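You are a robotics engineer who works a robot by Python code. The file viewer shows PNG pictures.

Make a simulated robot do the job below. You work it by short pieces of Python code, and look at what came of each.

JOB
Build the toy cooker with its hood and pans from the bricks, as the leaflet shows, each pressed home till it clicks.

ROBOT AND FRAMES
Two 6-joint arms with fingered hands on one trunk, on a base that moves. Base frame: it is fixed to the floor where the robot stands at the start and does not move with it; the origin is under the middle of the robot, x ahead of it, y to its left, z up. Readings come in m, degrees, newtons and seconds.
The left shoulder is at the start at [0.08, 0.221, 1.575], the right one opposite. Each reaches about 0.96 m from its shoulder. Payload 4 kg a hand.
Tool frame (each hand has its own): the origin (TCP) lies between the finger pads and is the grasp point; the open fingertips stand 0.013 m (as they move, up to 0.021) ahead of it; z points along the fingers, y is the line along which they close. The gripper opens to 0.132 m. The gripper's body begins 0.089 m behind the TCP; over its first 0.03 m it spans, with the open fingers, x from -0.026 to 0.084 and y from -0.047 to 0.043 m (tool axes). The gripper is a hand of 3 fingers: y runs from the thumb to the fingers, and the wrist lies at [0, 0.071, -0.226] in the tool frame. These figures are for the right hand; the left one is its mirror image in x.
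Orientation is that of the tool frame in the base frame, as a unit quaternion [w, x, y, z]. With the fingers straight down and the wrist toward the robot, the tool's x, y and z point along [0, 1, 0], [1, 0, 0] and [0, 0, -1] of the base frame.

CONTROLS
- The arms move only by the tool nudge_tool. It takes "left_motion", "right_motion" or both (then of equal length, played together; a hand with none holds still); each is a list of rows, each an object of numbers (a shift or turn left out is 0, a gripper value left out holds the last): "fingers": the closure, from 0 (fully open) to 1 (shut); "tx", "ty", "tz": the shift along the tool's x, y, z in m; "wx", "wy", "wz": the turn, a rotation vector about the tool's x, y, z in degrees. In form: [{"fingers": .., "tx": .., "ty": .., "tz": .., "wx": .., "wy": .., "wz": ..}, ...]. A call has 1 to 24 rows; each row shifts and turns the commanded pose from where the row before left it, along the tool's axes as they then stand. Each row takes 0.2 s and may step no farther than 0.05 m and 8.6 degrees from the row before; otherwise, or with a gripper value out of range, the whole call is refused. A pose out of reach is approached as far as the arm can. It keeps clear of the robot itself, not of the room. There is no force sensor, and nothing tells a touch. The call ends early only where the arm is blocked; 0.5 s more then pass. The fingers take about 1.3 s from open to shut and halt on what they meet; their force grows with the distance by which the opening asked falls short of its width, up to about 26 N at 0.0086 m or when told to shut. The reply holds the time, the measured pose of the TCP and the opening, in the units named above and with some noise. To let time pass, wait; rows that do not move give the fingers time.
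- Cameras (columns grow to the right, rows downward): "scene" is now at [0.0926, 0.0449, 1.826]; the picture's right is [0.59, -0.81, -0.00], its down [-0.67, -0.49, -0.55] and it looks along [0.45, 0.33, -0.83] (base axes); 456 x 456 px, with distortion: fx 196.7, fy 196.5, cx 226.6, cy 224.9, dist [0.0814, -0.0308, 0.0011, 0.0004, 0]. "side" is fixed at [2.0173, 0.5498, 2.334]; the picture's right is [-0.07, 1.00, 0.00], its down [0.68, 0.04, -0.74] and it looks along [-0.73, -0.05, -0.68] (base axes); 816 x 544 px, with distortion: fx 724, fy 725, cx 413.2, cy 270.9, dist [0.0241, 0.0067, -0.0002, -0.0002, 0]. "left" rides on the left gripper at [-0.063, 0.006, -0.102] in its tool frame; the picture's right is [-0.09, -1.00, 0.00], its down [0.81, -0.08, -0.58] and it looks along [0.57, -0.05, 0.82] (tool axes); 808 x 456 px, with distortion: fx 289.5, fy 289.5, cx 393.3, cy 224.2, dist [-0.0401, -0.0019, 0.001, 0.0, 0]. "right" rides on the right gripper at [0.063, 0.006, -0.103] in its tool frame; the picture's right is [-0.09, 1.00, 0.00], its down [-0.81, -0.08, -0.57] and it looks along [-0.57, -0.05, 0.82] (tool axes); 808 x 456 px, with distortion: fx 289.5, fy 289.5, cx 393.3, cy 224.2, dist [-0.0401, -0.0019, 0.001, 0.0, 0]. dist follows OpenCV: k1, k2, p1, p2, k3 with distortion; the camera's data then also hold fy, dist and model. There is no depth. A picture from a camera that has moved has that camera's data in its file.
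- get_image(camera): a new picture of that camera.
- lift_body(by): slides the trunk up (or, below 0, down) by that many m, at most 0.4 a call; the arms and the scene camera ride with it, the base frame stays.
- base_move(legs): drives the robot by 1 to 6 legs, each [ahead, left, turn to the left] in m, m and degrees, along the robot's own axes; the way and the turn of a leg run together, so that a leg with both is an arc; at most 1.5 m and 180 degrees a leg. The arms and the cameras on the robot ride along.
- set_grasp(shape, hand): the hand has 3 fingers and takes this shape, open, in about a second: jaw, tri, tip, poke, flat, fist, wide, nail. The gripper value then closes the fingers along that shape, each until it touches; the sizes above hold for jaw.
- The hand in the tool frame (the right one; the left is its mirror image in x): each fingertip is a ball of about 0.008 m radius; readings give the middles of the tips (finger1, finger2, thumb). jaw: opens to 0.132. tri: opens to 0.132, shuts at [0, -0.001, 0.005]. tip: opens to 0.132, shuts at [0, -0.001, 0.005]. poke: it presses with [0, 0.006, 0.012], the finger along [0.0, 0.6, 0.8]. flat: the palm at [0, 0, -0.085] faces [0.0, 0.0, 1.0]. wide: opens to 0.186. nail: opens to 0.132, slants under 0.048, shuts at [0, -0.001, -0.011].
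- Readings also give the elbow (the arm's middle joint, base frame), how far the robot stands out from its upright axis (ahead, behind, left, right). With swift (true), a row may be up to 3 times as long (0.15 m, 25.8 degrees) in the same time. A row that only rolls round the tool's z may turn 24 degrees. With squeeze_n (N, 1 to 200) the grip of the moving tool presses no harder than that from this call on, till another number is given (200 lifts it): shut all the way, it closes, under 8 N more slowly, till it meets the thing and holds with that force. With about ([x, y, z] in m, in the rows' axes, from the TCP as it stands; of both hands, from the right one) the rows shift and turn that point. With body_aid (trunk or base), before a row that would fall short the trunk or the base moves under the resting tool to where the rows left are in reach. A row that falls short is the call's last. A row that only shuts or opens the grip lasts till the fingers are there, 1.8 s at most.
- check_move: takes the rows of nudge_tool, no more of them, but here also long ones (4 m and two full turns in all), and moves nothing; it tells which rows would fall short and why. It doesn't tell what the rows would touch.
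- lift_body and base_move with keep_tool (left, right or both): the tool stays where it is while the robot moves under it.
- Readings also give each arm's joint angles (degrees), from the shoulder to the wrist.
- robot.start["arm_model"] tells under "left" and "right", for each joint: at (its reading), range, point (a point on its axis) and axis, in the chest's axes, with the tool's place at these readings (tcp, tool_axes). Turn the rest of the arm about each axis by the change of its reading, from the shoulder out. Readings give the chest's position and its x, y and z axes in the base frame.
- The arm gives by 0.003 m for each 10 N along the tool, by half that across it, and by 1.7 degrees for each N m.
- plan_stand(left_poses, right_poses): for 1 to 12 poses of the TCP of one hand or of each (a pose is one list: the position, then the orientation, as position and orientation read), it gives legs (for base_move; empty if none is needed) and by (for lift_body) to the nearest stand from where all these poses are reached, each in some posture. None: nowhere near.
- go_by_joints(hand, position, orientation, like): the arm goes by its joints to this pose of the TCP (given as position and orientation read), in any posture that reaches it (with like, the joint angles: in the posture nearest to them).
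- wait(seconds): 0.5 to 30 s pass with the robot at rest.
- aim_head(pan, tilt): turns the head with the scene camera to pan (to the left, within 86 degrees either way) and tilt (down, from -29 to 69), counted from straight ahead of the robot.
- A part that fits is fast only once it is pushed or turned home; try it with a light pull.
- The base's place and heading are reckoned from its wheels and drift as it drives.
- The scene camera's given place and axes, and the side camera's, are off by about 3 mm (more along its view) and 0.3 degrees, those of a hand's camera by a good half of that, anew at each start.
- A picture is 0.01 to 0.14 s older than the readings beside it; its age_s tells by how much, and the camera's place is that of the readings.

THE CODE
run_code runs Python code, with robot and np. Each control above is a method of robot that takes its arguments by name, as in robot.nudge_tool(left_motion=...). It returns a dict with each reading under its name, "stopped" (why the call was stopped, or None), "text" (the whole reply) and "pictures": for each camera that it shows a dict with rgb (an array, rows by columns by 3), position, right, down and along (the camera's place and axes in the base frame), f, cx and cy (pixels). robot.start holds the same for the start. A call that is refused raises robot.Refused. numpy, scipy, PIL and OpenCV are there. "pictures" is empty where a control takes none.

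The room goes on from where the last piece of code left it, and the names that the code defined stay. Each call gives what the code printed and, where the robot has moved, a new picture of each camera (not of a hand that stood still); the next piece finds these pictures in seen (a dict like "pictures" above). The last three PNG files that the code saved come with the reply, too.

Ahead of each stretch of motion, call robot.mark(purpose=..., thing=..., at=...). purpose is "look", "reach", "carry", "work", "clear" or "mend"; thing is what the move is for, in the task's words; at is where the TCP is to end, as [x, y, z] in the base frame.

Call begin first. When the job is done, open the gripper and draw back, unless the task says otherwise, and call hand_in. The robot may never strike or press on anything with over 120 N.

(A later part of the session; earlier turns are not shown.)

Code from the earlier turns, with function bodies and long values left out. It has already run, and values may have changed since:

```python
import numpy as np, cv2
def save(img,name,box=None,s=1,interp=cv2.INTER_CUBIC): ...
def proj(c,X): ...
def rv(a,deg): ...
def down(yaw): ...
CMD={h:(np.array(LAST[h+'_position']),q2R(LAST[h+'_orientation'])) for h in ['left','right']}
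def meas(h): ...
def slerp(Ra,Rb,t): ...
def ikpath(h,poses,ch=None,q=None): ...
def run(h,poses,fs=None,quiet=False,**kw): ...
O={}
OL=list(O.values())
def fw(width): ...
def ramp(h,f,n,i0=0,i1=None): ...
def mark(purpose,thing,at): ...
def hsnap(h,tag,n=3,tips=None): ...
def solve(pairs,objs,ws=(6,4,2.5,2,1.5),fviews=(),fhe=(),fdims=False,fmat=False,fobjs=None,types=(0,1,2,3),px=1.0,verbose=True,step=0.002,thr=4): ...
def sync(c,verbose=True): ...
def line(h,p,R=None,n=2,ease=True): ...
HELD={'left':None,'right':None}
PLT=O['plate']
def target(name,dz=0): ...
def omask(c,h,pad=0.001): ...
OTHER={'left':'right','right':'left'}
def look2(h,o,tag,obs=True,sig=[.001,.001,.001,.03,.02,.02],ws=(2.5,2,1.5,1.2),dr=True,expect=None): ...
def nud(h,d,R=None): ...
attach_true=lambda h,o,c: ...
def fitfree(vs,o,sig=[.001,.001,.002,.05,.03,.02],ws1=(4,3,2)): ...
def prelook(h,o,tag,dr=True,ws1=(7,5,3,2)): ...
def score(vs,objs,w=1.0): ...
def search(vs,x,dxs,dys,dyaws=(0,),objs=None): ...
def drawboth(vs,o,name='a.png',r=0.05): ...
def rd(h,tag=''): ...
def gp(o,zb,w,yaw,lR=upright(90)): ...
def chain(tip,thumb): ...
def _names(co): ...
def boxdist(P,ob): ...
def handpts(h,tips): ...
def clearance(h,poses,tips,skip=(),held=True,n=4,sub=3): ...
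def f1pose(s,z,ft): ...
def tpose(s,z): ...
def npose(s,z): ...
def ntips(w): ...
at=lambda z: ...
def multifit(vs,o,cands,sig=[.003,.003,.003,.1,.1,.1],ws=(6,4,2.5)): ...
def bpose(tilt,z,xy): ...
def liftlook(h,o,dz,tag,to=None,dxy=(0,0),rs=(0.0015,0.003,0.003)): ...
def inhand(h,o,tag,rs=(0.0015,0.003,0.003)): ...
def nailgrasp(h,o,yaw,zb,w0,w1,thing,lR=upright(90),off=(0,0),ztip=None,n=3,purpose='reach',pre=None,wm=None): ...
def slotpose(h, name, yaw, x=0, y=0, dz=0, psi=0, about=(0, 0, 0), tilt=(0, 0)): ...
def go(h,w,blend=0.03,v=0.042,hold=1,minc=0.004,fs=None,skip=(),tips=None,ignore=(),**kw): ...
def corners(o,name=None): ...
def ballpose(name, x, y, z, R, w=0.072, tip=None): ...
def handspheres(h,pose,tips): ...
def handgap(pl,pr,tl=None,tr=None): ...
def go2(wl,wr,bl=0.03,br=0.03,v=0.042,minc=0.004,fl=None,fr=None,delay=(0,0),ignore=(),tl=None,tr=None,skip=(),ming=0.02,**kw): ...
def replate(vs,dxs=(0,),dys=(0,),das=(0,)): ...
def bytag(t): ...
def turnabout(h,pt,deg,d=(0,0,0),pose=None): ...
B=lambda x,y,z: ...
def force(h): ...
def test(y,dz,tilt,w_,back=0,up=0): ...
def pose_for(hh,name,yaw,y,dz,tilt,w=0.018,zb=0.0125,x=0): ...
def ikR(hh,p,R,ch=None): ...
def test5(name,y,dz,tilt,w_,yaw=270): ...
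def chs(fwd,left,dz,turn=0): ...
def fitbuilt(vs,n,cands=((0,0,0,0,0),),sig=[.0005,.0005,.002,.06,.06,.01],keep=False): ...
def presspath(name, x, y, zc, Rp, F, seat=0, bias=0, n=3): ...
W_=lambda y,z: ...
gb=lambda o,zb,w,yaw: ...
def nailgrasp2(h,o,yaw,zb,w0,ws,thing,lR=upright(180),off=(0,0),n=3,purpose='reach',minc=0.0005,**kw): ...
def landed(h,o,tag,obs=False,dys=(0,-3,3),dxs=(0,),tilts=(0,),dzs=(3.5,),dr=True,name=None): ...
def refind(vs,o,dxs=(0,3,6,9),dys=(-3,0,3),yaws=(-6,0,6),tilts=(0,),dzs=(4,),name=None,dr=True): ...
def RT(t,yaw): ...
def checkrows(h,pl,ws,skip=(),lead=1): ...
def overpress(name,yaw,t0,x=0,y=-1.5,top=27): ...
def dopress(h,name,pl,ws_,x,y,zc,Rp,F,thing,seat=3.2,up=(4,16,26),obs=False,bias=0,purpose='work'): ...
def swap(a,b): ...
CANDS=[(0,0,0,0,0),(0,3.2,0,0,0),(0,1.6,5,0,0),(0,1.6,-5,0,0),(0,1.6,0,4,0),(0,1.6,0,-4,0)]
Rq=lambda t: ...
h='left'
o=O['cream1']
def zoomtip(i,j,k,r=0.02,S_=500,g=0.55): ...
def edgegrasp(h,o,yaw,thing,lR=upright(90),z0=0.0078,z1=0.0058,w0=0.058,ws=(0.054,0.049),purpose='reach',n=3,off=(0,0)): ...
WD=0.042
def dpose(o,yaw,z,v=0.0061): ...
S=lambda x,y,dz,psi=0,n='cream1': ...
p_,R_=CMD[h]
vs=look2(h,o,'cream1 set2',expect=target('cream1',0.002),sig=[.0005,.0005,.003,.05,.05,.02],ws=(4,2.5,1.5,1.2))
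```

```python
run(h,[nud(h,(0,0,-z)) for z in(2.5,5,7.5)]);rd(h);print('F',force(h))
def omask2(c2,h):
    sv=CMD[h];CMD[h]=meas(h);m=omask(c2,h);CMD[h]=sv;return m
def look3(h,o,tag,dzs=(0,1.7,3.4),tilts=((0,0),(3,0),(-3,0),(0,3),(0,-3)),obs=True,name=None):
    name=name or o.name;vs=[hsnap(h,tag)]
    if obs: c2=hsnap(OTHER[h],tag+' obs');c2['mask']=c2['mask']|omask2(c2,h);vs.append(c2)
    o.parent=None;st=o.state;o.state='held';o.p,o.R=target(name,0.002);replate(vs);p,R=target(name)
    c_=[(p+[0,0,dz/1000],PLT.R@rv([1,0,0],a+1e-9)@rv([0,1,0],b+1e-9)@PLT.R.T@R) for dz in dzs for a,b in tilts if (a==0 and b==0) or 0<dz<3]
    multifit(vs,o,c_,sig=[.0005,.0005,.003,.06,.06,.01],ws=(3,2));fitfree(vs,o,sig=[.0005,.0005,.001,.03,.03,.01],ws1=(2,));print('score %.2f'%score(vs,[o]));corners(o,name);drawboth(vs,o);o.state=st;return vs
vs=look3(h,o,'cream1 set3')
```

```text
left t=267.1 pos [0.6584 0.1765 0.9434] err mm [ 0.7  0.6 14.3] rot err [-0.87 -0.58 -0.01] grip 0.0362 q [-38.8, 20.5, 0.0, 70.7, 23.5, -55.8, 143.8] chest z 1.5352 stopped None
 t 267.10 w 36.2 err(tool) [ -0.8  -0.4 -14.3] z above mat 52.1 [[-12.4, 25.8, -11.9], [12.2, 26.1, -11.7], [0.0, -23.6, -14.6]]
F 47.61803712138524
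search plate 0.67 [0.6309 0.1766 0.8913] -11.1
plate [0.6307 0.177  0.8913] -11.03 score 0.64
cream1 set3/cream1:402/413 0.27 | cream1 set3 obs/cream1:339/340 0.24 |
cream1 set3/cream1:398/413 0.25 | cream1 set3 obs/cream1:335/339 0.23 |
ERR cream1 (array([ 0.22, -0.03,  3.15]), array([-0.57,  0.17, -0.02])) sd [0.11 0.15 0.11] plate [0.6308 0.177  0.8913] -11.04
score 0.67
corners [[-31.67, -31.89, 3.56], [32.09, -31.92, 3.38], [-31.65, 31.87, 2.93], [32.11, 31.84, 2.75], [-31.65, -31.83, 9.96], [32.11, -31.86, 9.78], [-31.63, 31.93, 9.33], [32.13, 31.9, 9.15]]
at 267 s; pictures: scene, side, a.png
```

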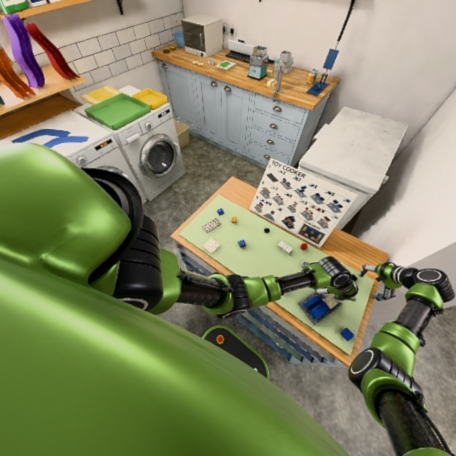

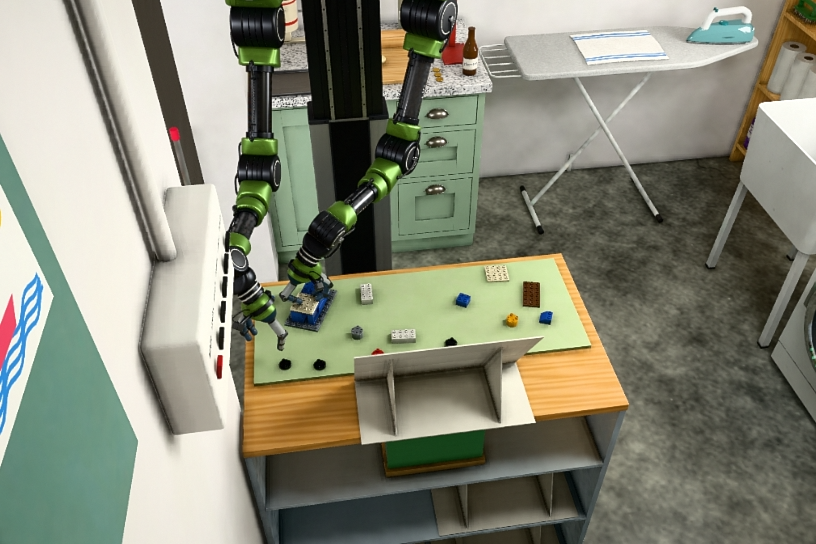

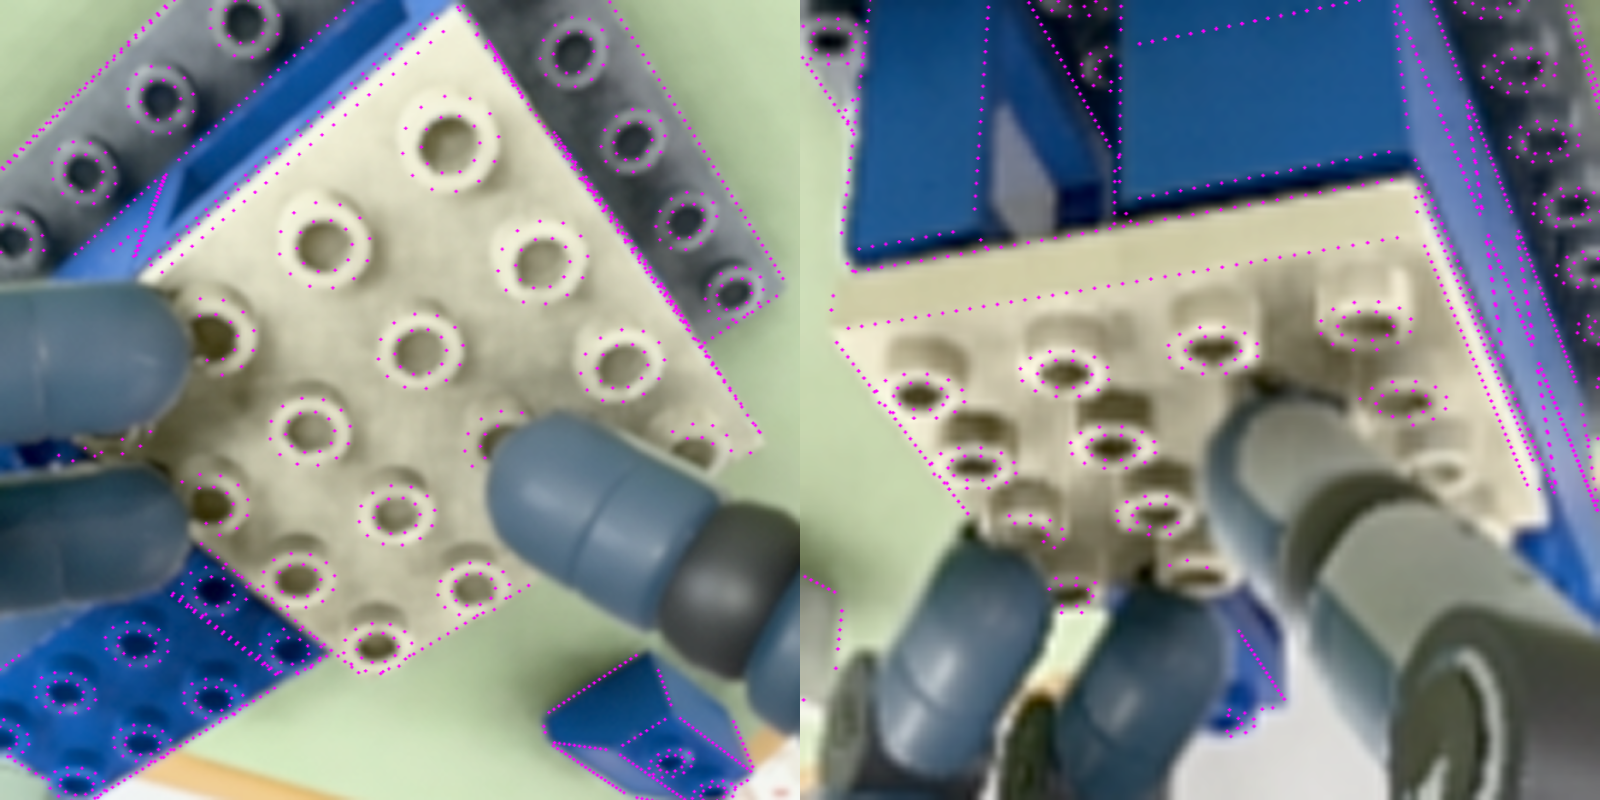

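```python
run(h,[nud(h,(0,0,-z)) for z in(2.3,4.6,7)]);rd(h);print('F',force(h))
vs=look3(h,o,'cream1 set4')
```

```text
left t=268.3 pos [0.6599 0.1744 0.9403] err mm [ 2.2 -1.5 18.2] rot err [-0.95 -0.72  0.1 ] grip 0.0378 q [-38.7, 20.7, 0.0, 69.9, 23.9, -55.1, 143.3] chest z 1.5354 stopped None
 t 268.30 w 37.8 err(tool) [ -0.8  -3.1 -18.1] z above mat 49.0 [[-11.8, 27.6, -12.0], [12.1, 26.9, -13.5], [-0.1, -22.5, -16.4]]
F 60.618037121068866
search plate 0.66 [0.631  0.177  0.8913] -11.0
plate [0.6308 0.1769 0.8913] -11.05 score 0.67
cream1 set4/cream1:406/418 0.24 | cream1 set4 obs/cream1:343/343 0.22 |
cream1 set4/cream1:375/394 0.22 | cream1 set4 obs/cream1:337/343 0.22 |
ERR cream1 (array([ 0.2 , -0.11,  1.89]), array([-2.9 ,  0.07,  0.02])) sd [0.12 0.16 0.11] plate [0.6308 0.1769 0.8913] -11.06
score 0.68
corners [[-31.67, -31.96, 3.55], [32.09, -31.94, 3.47], [-31.69, 31.71, 0.32], [32.07, 31.74, 0.24], [-31.66, -31.64, 9.94], [32.1, -31.62, 9.86], [-31.69, 32.04, 6.71], [32.07, 32.06, 6.63]]
at 268 s; pictures: scene, side, a.png
```

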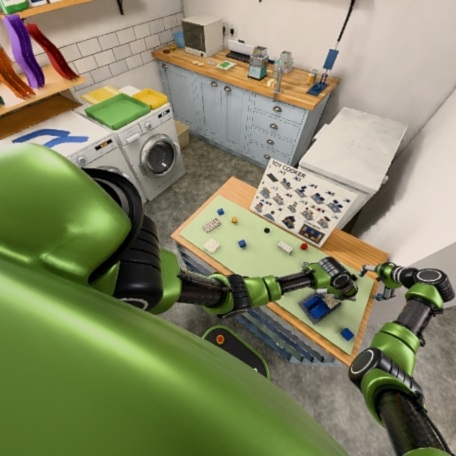

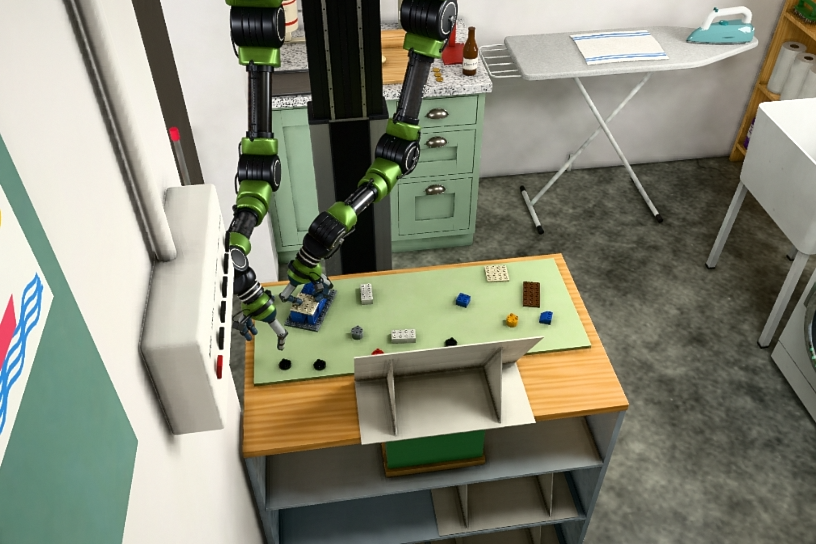

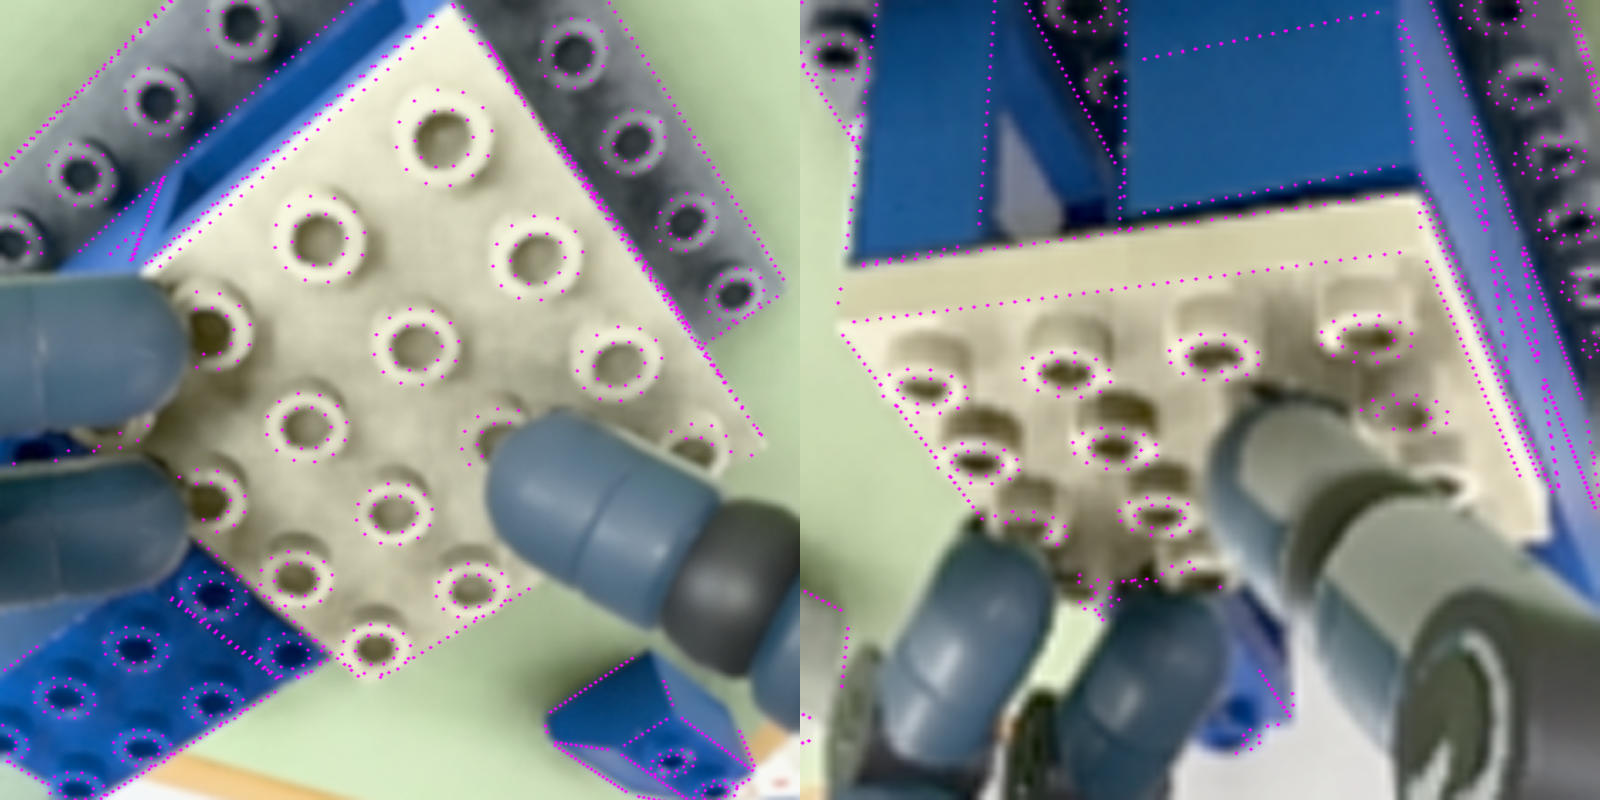

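```python
o.state='built';o.parent=PLT;o.lp=PLT.R.T@(o.p-PLT.p);o.lR=PLT.R.T@o.R;HELD[h]=None
for yw,x,y in((PLT.yaw+135,0,-16),(PLT.yaw+90,0,-24),(PLT.yaw+180,0,-16)):
    pp=presspath('cream1',x,y,23,down(yw),50,seat=3);print(yw,handgap(pp,[CMD['right']],ntips(0.072)),ikpath(h,[ballpose('cream1',x,y,30,down(yw))]+pp)[1].max());clearance(h,[ballpose('cream1',x,y,20,down(yw))],ntips(0.072))
```

```text
123.93847684713265 (np.float64(0.027145785308879053), 2) 5.2630802877321454e-06
clear mm: cream1 -2.0 f0.0.00@0.0 | b3 7.6 f0.0.00@0.0 | L2 9.3 f0.0.00@0.0 | win2 20.1 f0.0.00@0.0
78.93847684713265 (np.float64(0.02890591763737206), 0) 7.914260559009833e-06
clear mm: cream1 -1.9 f0.0.00@0.0 | b3 7.6 f0.0.00@0.0 | L2 8.1 f0.0.00@0.0 | b1 26.8 f0.0.00@0.0
168.93847684713265 (np.float64(0.02503372633576227), 2) 0.20806484902542488
clear mm: cream1 -2.1 f0.0.00@0.0 | b3 7.6 f0.0.00@0.0 | L2 14.3 f0.0.00@0.0 | win2 17.3 f0.0.00@0.0
at 268 s; pictures: none, as the robot has not moved
```

```python
a=CMD[h];Rp=down(PLT.yaw+90)
pl=[nud(h,(0,0,9)),nud(h,(0,0,17)),nud(h,(0,0,21)),nud(h,(0,0,31))];ws_=[0.032,0.032,0.041,0.041]
b_=ballpose('cream1',-1.5,-25.5,32,Rp);a=pl[-1]
for t,w_,dz in((0.17,0.041,10),(0.34,0.058,13),(0.51,0.072,11),(0.68,0.072,7),(0.85,0.072,3),(1,0.072,0)):
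    pl.append((a[0]+(b_[0]-a[0])*t+[0,0,dz/1000],slerp(a[1],Rp,t)));ws_.append(w_)
pl.append(ballpose('cream1',-1.5,-25.5,27,Rp));ws_.append(0.072)
print([round(np.linalg.norm(a[0]-b[0])*1000) for a,b in zip([CMD[h]]+pl,pl)]);m=checkrows(h,pl[3:],ws_[3:]);print(handgap(pl,[CMD['right']],ntips(0.072)))
mark('clear','cream 4x4 plate',pl[3][0]);run(h,pl[:4],[None,None,fw(0.041),None],quiet=True)
vs=dopress(h,'cream1',pl[4:],ws_[4:],-1.5,-25.5,23,Rp,50,'cream 4x4 plate',seat=3,up=(4,16,26),obs=True,bias=-1.5)
```

```text
[9, 8, 4, 10, 18, 14, 13, 13, 13, 11, 5]
rows clear: cream1 5.0 f0.0.00@7 w72 | b3 14.6 f0.0.00@7 w72 | L2 14.7 f0.0.00@7 w72 | win2 15.7 f0.0.00@0 w41 ik 1e-05
(np.float64(0.029675364011263694), 8)
pressed t 272.70 w 73.9 err(tool) [ -1.    0.4 -15. ] z above mat 67.7 [[-12.4, 46.8, 4.7], [11.8, 47.3, 4.8], [-0.5, -45.1, 3.8]]
F 50
balls [[11.6, -25.7, 19.9], [-12.6, -25.3, 19.7]]
search plate 0.65 [0.6303 0.1774 0.8913] -10.9
plate [0.6303 0.1774 0.8913] -10.89 score 0.64
  cand (0, 0, 0, 0, 0) (array([0.01, 0.07, 0.31]), array([ 0.8 ,  0.29, -0.02])) score 0.70
  cand (0, 3.2, 0, 0, 0) (array([ 0.15, -0.41,  2.71]), array([ 0.98,  1.19, -0.03])) score 0.35
  cand (0, 1.6, 5, 0, 0) (array([0.  , 0.06, 0.33]), array([ 0.8 ,  0.31, -0.02])) score 0.70
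  cand (0, 1.6, -5, 0, 0) (array([0.05, 0.06, 1.61]), array([-2.47,  0.46,  0.08])) score 0.33
  cand (0, 1.6, 0, 4, 0) (array([0.01, 0.06, 0.33]), array([ 0.8 ,  0.31, -0.02])) score 0.70
  cand (0, 1.6, 0, -4, 0) (array([ 0.19, -0.22,  1.01]), array([ 0.36, -1.38, -0.21])) score 0.51
best cream1 (array([0.01, 0.06, 0.33]), array([ 0.8 ,  0.31, -0.02]))
at 275 s; pictures: scene, left, side, a.png
```

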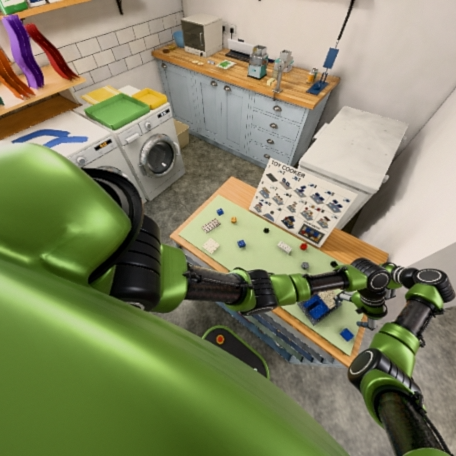

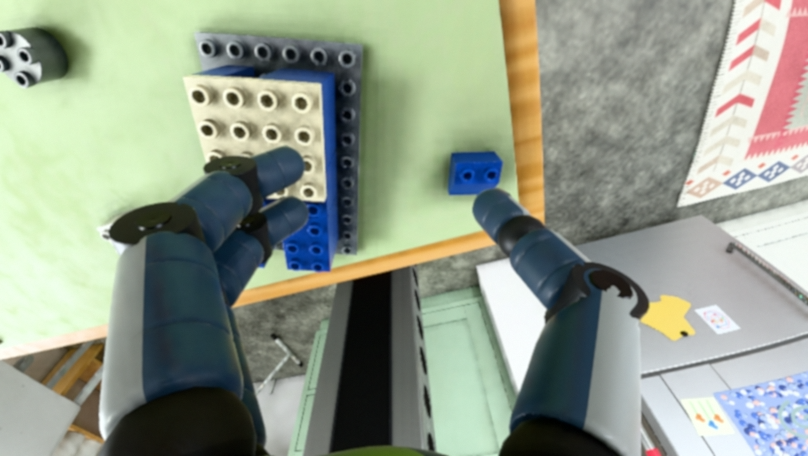

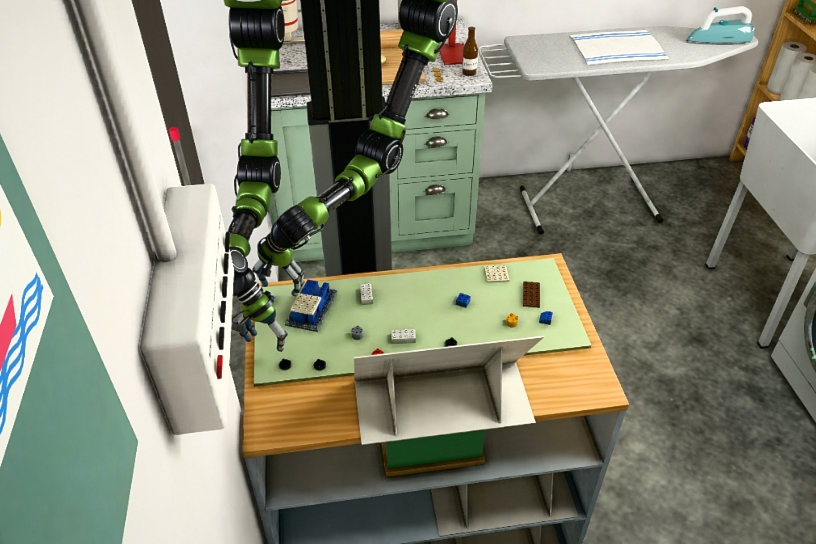

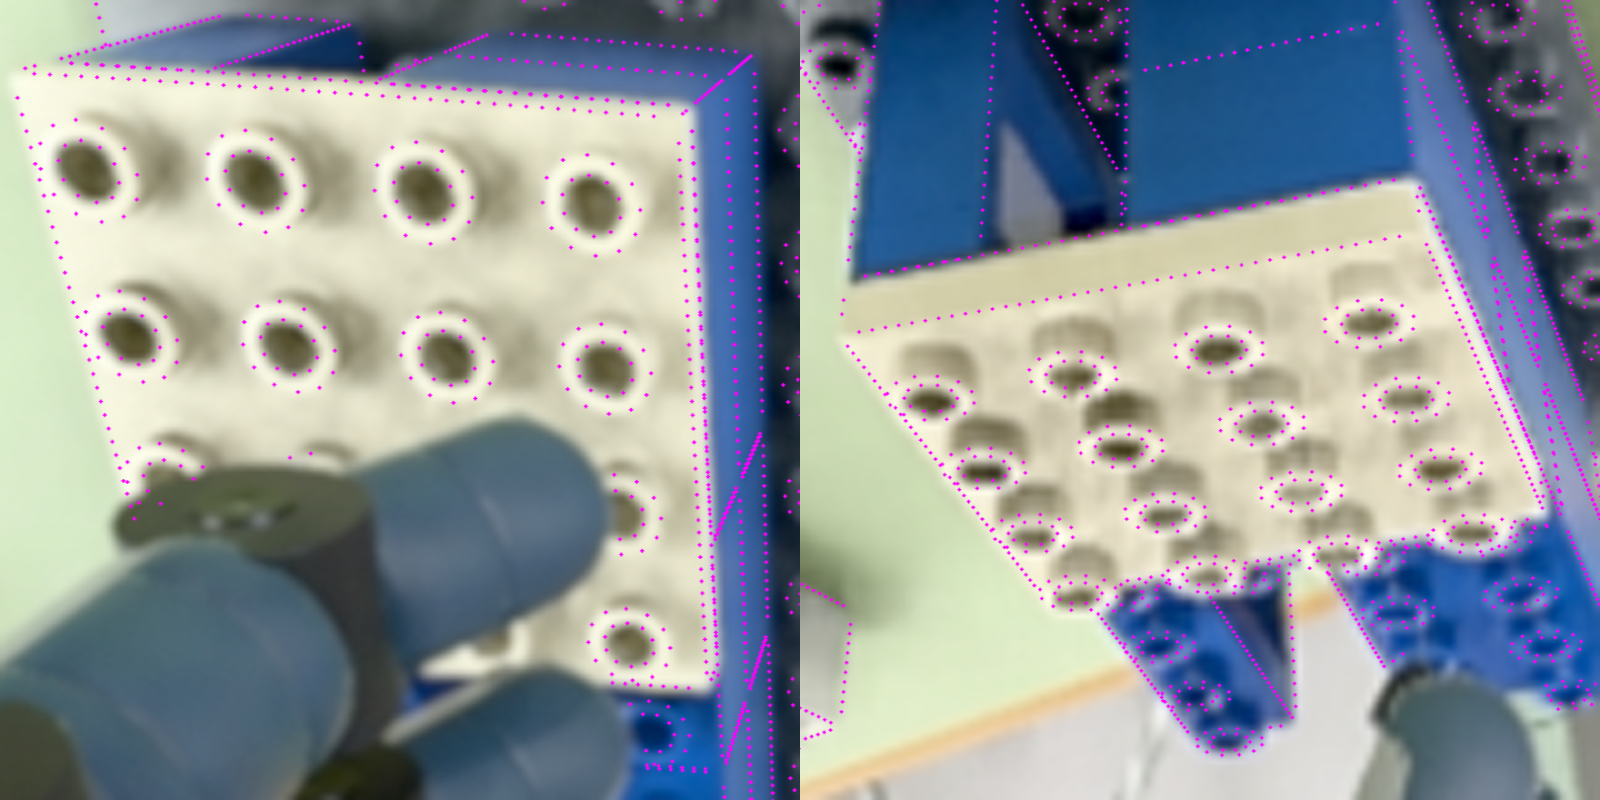

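```python
def zoomat(v,P,r=0.02,S_=600,g=0.7):
    u=proj(v,P)[0];hw=int(r*289/np.linalg.norm(P-v['position']))+1;x0,y0=int(u[0])-hw,int(u[1])-hw;pad=np.pad(v['rgb'],((200,200),(200,200),(0,0)))
    return cv2.resize((255*(pad[y0+200:y0+200+2*hw,x0+200:x0+200+2*hw]/255.)**g).astype(np.uint8),(S_,S_),interpolation=cv2.INTER_CUBIC)
PP=lambda x,y,z:PLT.p+PLT.R@np.array([x,y,z+6.4])/1000
v4=bytag('cream1 set4')[1]
save(np.concatenate([zoomat(vs[1],PP(64,22,38.4)),zoomat(v4,PP(64,22,38.4)),zoomat(vs[1],PP(64,-20,38.4))],1),'a.png')
fitbuilt(vs,'win2',CANDS[:1],sig=[.0002,.0002,.003,.06,.06,.004])
```

```text
cand (0, 0, 0, 0, 0) (array([-0.  , -0.01, -0.  ]), array([ 0.08,  0.06, -0.02])) score 0.80
best win2 (array([-0.  , -0.01, -0.  ]), array([ 0.08,  0.06, -0.02]))
at 275 s; pictures: a.png
```

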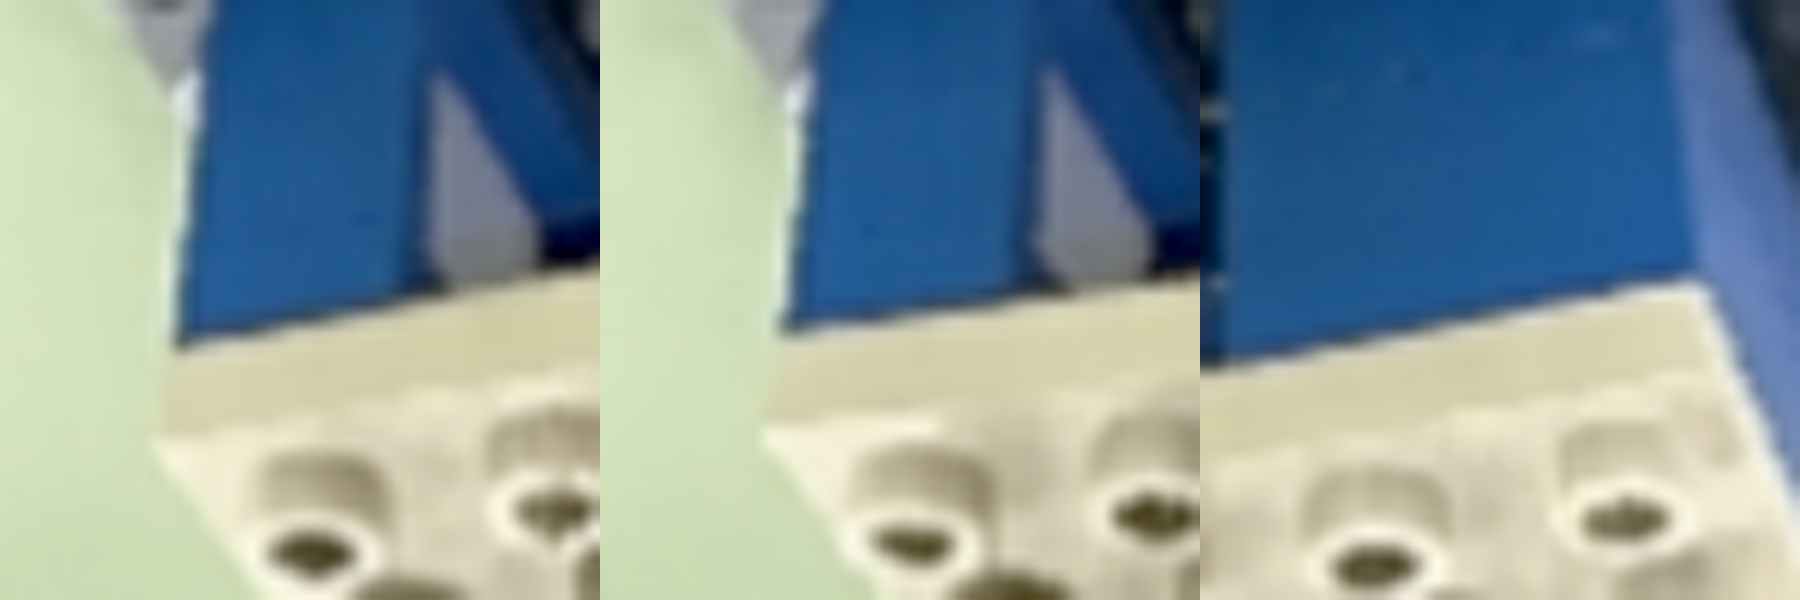

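```python
Rp=down(PLT.yaw+90)
pl=[ballpose('cream1',-1,y,z,Rp) for y,z in((-5,42),(14,34),(20.5,26))];ws_=[0.072]*3
checkrows(h,pl,ws_)
vs=dopress(h,'cream1',pl,ws_,-1,20.5,20.8,Rp,46,'cream 4x4 plate',seat=0.6,up=(4,16,26),obs=True,bias=-1.5)
```

```text
rows clear: cream1 7.2 f0.0.00@2 w72 | win2 13.6 f0.0.00@2 w72 | L2 13.8 f0.0.00@2 w72 | b3 21.7 f0.0.00@2 w72 ik 0.0
pressed t 276.90 w 71.5 err(tool) [ -0.9   1.5 -13.5] z above mat 67.8 [[-11.7, 44.7, 3.5], [12.5, 44.4, 3.6], [-0.5, -45.1, 3.8]]
F 45
balls [[10.9, 19.8, 21.2], [-13.3, 19.2, 21.0]]
search plate 0.69 [0.6305 0.1772 0.8913] -11.0
plate [0.6306 0.1773 0.8913] -10.95 score 0.70
  cand (0, 0, 0, 0, 0) (array([ 0.03, -0.01,  0.18]), array([-0.01,  0.23,  0.02])) score 0.76
  cand (0, 3.2, 0, 0, 0) (array([ 0.06, -0.06,  2.47]), array([ 0.31,  2.  , -0.07])) score 0.42
  cand (0, 1.6, 5, 0, 0) (array([ 0.03, -0.01,  0.2 ]), array([0.01, 0.22, 0.02])) score 0.77
  cand (0, 1.6, -5, 0, 0) (array([ 0.09, -0.07,  0.37]), array([-0.32,  0.02,  0.01])) score 0.71
  cand (0, 1.6, 0, 4, 0) (array([ 0.03, -0.01,  0.19]), array([-0.01,  0.24,  0.02])) score 0.76
  cand (0, 1.6, 0, -4, 0) (array([ 0.18, -0.13,  0.77]), array([-0.2 , -1.1 , -0.06])) score 0.61
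best cream1 (array([ 0.03, -0.01,  0.2 ]), array([0.01, 0.22, 0.02]))
at 278 s; pictures: scene, left, side, a.png
```

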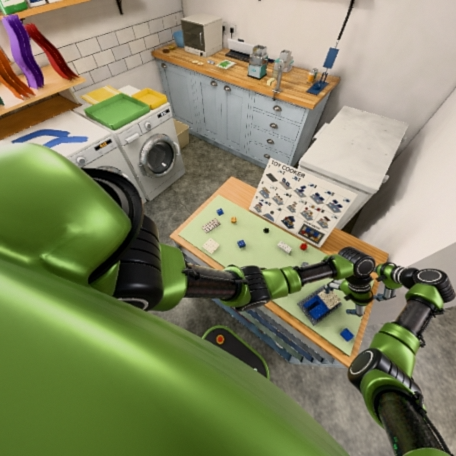

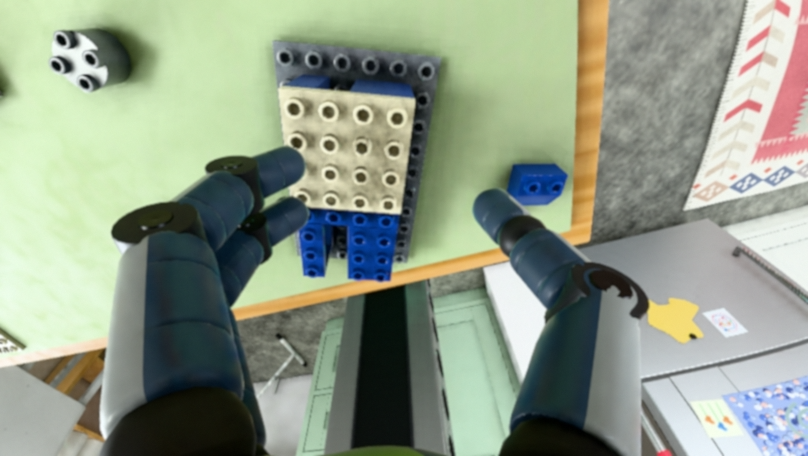

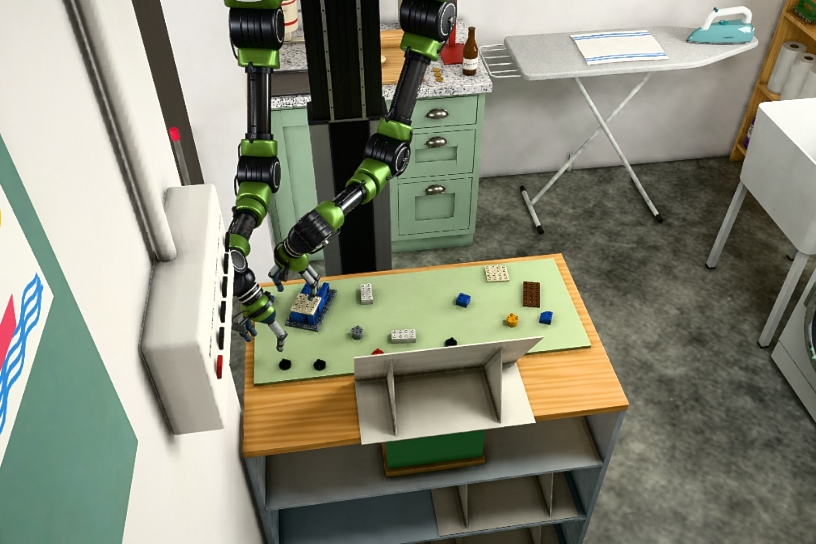

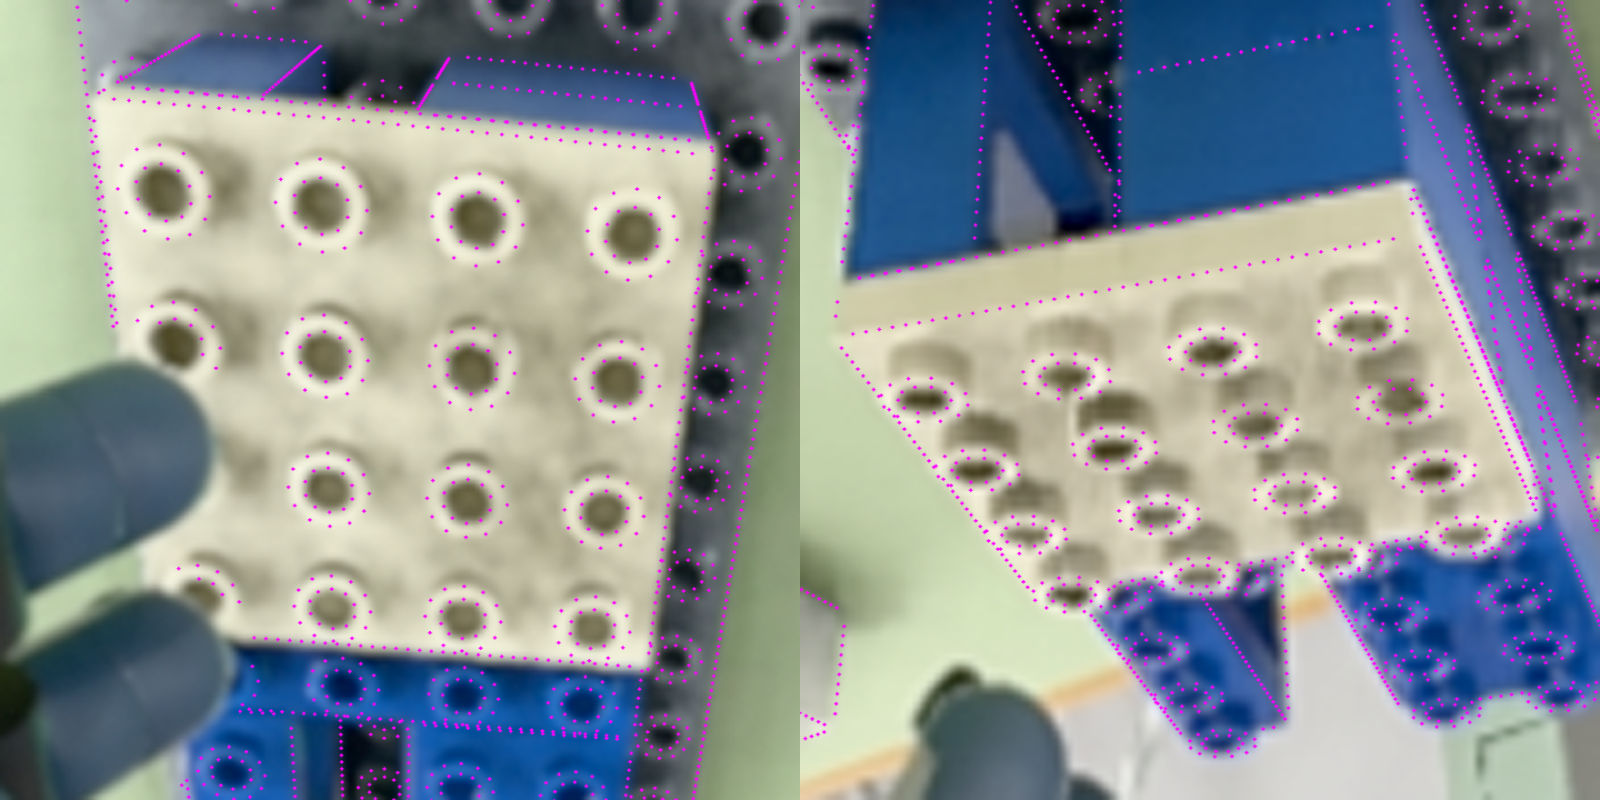

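```python
o=O['cream2'];YD=o.yaw+135;hv=dpose(o,YD,0.026)
mark('reach','cream 4x4 plate',hv[0])
ok=go(h,[(CMD[h][0]+[-0.015,0.06,0.008],slerp(CMD[h][1],hv[1],0.1)),(hv[0]+[0.02,-0.06,0.04],slerp(CMD[h][1],hv[1],0.9)),hv],blend=0.05,v=0.046,fs=lambda n:ramp(h,fw(WD),n,3,n-3))
if ok: c=prelook(h,o,'cream2 pre');rd(h)
```

```text
left 15 rows; max err 0.0000 q4 min 70 q6 min -93.3 q7 [106.  95.] bad rows [] z min 0.917
clear mm: cream2 2.4 T0.0.00@13.0 | mat 11.1 f0.0.00@13.0 | cream1 28.0 f0.0.00@0.0 | L2 34.1 f0.0.00@0.0
NOT RUN
at 278 s; pictures: none, as the robot has not moved
```

```python
ok=go(h,[(CMD[h][0]+[-0.015,0.06,0.008],slerp(CMD[h][1],hv[1],0.1)),(hv[0]+[0.02,-0.06,0.04],slerp(CMD[h][1],hv[1],0.9)),hv],blend=0.05,v=0.046,fs=lambda n:ramp(h,fw(WD),n,2,n-5),tips=ntips(WD))
if ok: c=prelook(h,o,'cream2 pre');rd(h)
```

```text
left 15 rows; max err 0.0000 q4 min 70 q6 min -93.3 q7 [106.  95.] bad rows [] z min 0.917
clear mm: cream2 17.8 T0.0.00@13.0 | mat 28.4 T0.0.00@13.0 | cream1 43.5 T0.0.00@0.0 | b3 49.9 T0.0.00@0.0
left t=282.5 pos [0.4565 0.6984 0.9197] err mm [0.7 1.8 2.4] rot err [ 0.31 -0.1   0.03] grip 0.0418 q [36.9, -3.9, 0.0, 98.1, 39.8, -90.6, 95.3] chest z 1.5362 stopped None
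cream2 pre/cream2:417/483 0.61 |
cream2 [0.4605 0.6936 0.8913] yaw 7.72 moved mm [-0.2  0.7 -0. ] deg 0.3 dl [-0.5 -0.2  0.3  0.5 -0.1  0.4]
true-cmd mm [-0.1   1.32  1.31] deg [ 0.31 -0.07  0.1 ] | true-meas [-0.8  -0.46 -1.12]
 t 282.50 w 41.8 err(tool) [-0.9 -0.4 -1.1] z above mat 28.4 [[-12.1, 29.6, -10.6], [12.8, 28.9, -10.7], [-0.6, -29.6, -11.6]]
at 283 s; pictures: scene, left, side, a.png
```

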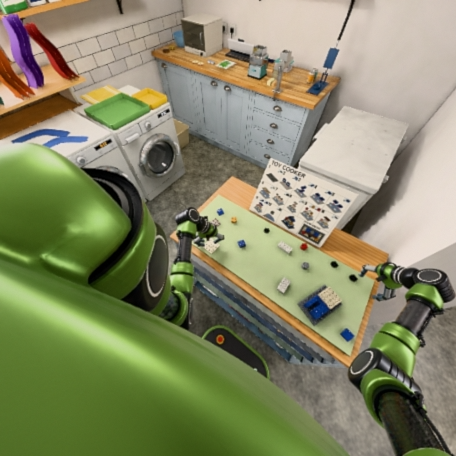

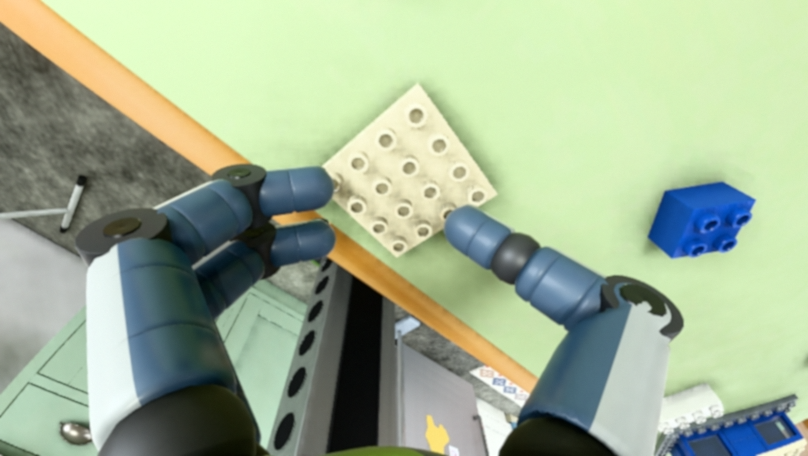

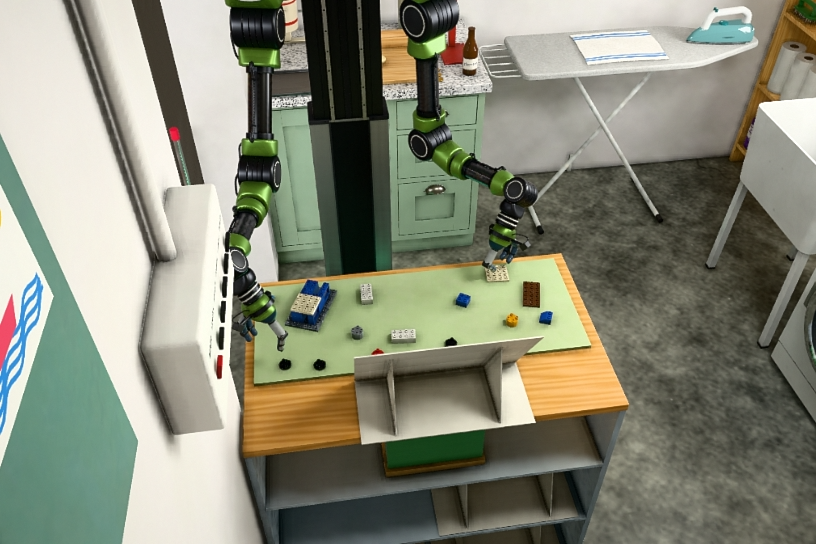

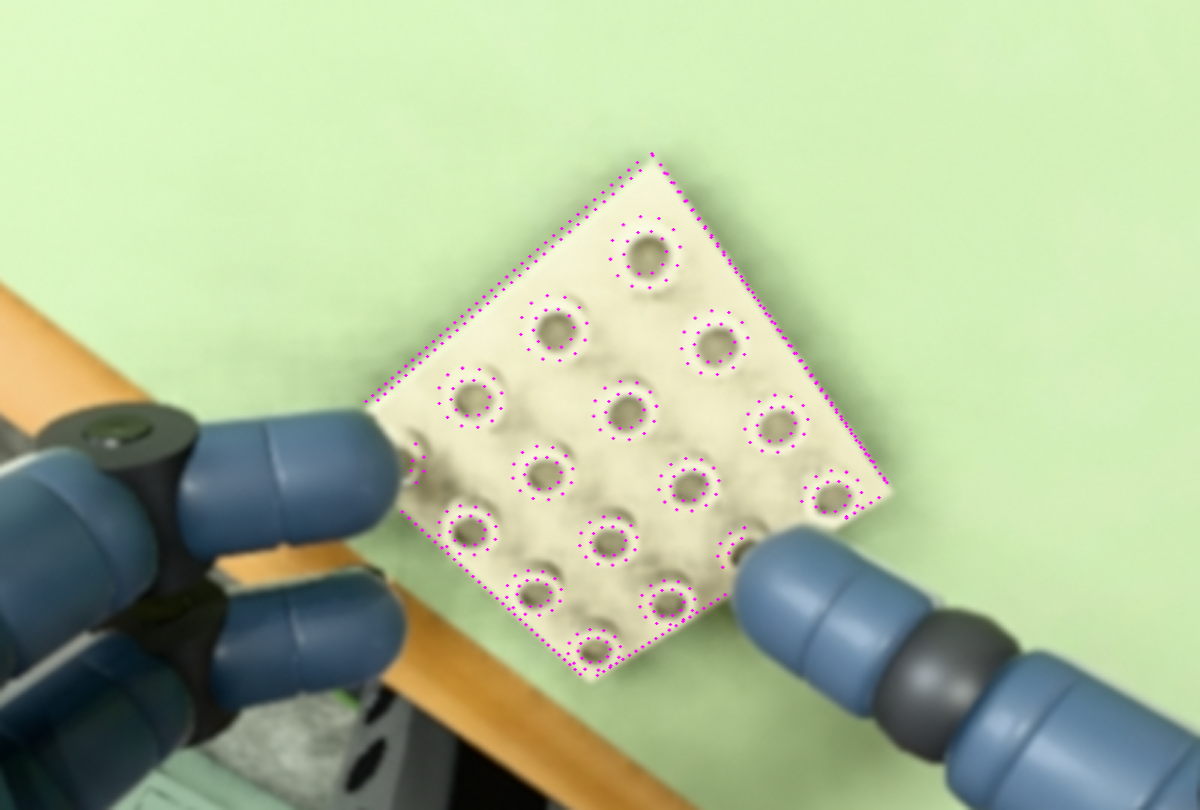

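```python
def polish(c,o,r=(-1.2,0,1.2)):
    search([c],o,r,r);solve([(c,[o]+c['st'])],OL,ws=(2,1.5,1.2),fviews=[c],fobjs={o:None},verbose=False);solve([(c,[o])],OL,ws=(1.5,1.2),fobjs={o:None});sync(c)
polish(c,o);print(o.p,o.yaw)
def studpinch(h,o,YD,thing,z=0.0055,v=0.0066,ws=(0.037,0.032)):
    g=dpose(o,YD,z,v);pl=line(h,*g,3)+[g]*(1+len(ws));assert ikpath(h,pl)[1].max()<5e-4
    mark('reach',thing,g[0]);run(h,pl,[None]*4+[fw(w) for w in ws],quiet=True);rd(h,'closed')
studpinch(h,o,o.yaw+135,'cream 4x4 plate')
c=liftlook(h,o,0.014,'cream2 lift',('cream 4x4 plate',target('cream2')[0]+[0,0,0.008]),rs=(0.002,0.003,0.0135))
```

```text
search cream2 0.68 [0.4605 0.6937 0.8913] 7.7
cream2 pre/cream2:447/484 0.18 |
true-cmd mm [-0.07  0.12  0.14] deg [0.01 0.02 0.  ] | true-meas [-0.87 -0.34 -0.98]
[0.4605 0.693  0.8913] 7.609780572677997
closed t 285.00 w 33.2 err(tool) [-1.  -1.5 -2.7] z above mat 8.2 [[-12.1, 24.9, -11.2], [11.4, 24.9, -10.9], [-0.2, -23.5, -13.9]]
lifted t 286.10 w 33.0 err(tool) [-0.7 -1.9 -1.2] z above mat 20.7 [[-12.2, 24.1, -10.5], [12.2, 23.4, -11.3], [0.4, -25.1, -13.3]]
cream2 lift/cream2:339/408 0.60 |
cream2 in tool mm [-0.56 -6.73  6.78] z-axis tilt [-0.52  1.15] yaw -134.75
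score 0.66 above mat 12.8
tips in brick frame [array([-13.6,  29.6,  18. ]), array([-30.2,  11.8,  18.6]), array([ 12.5, -14. ,  19.7])] tool-cmd [0. 0. 0.]
at 286 s; pictures: scene, left, side, a.png
```

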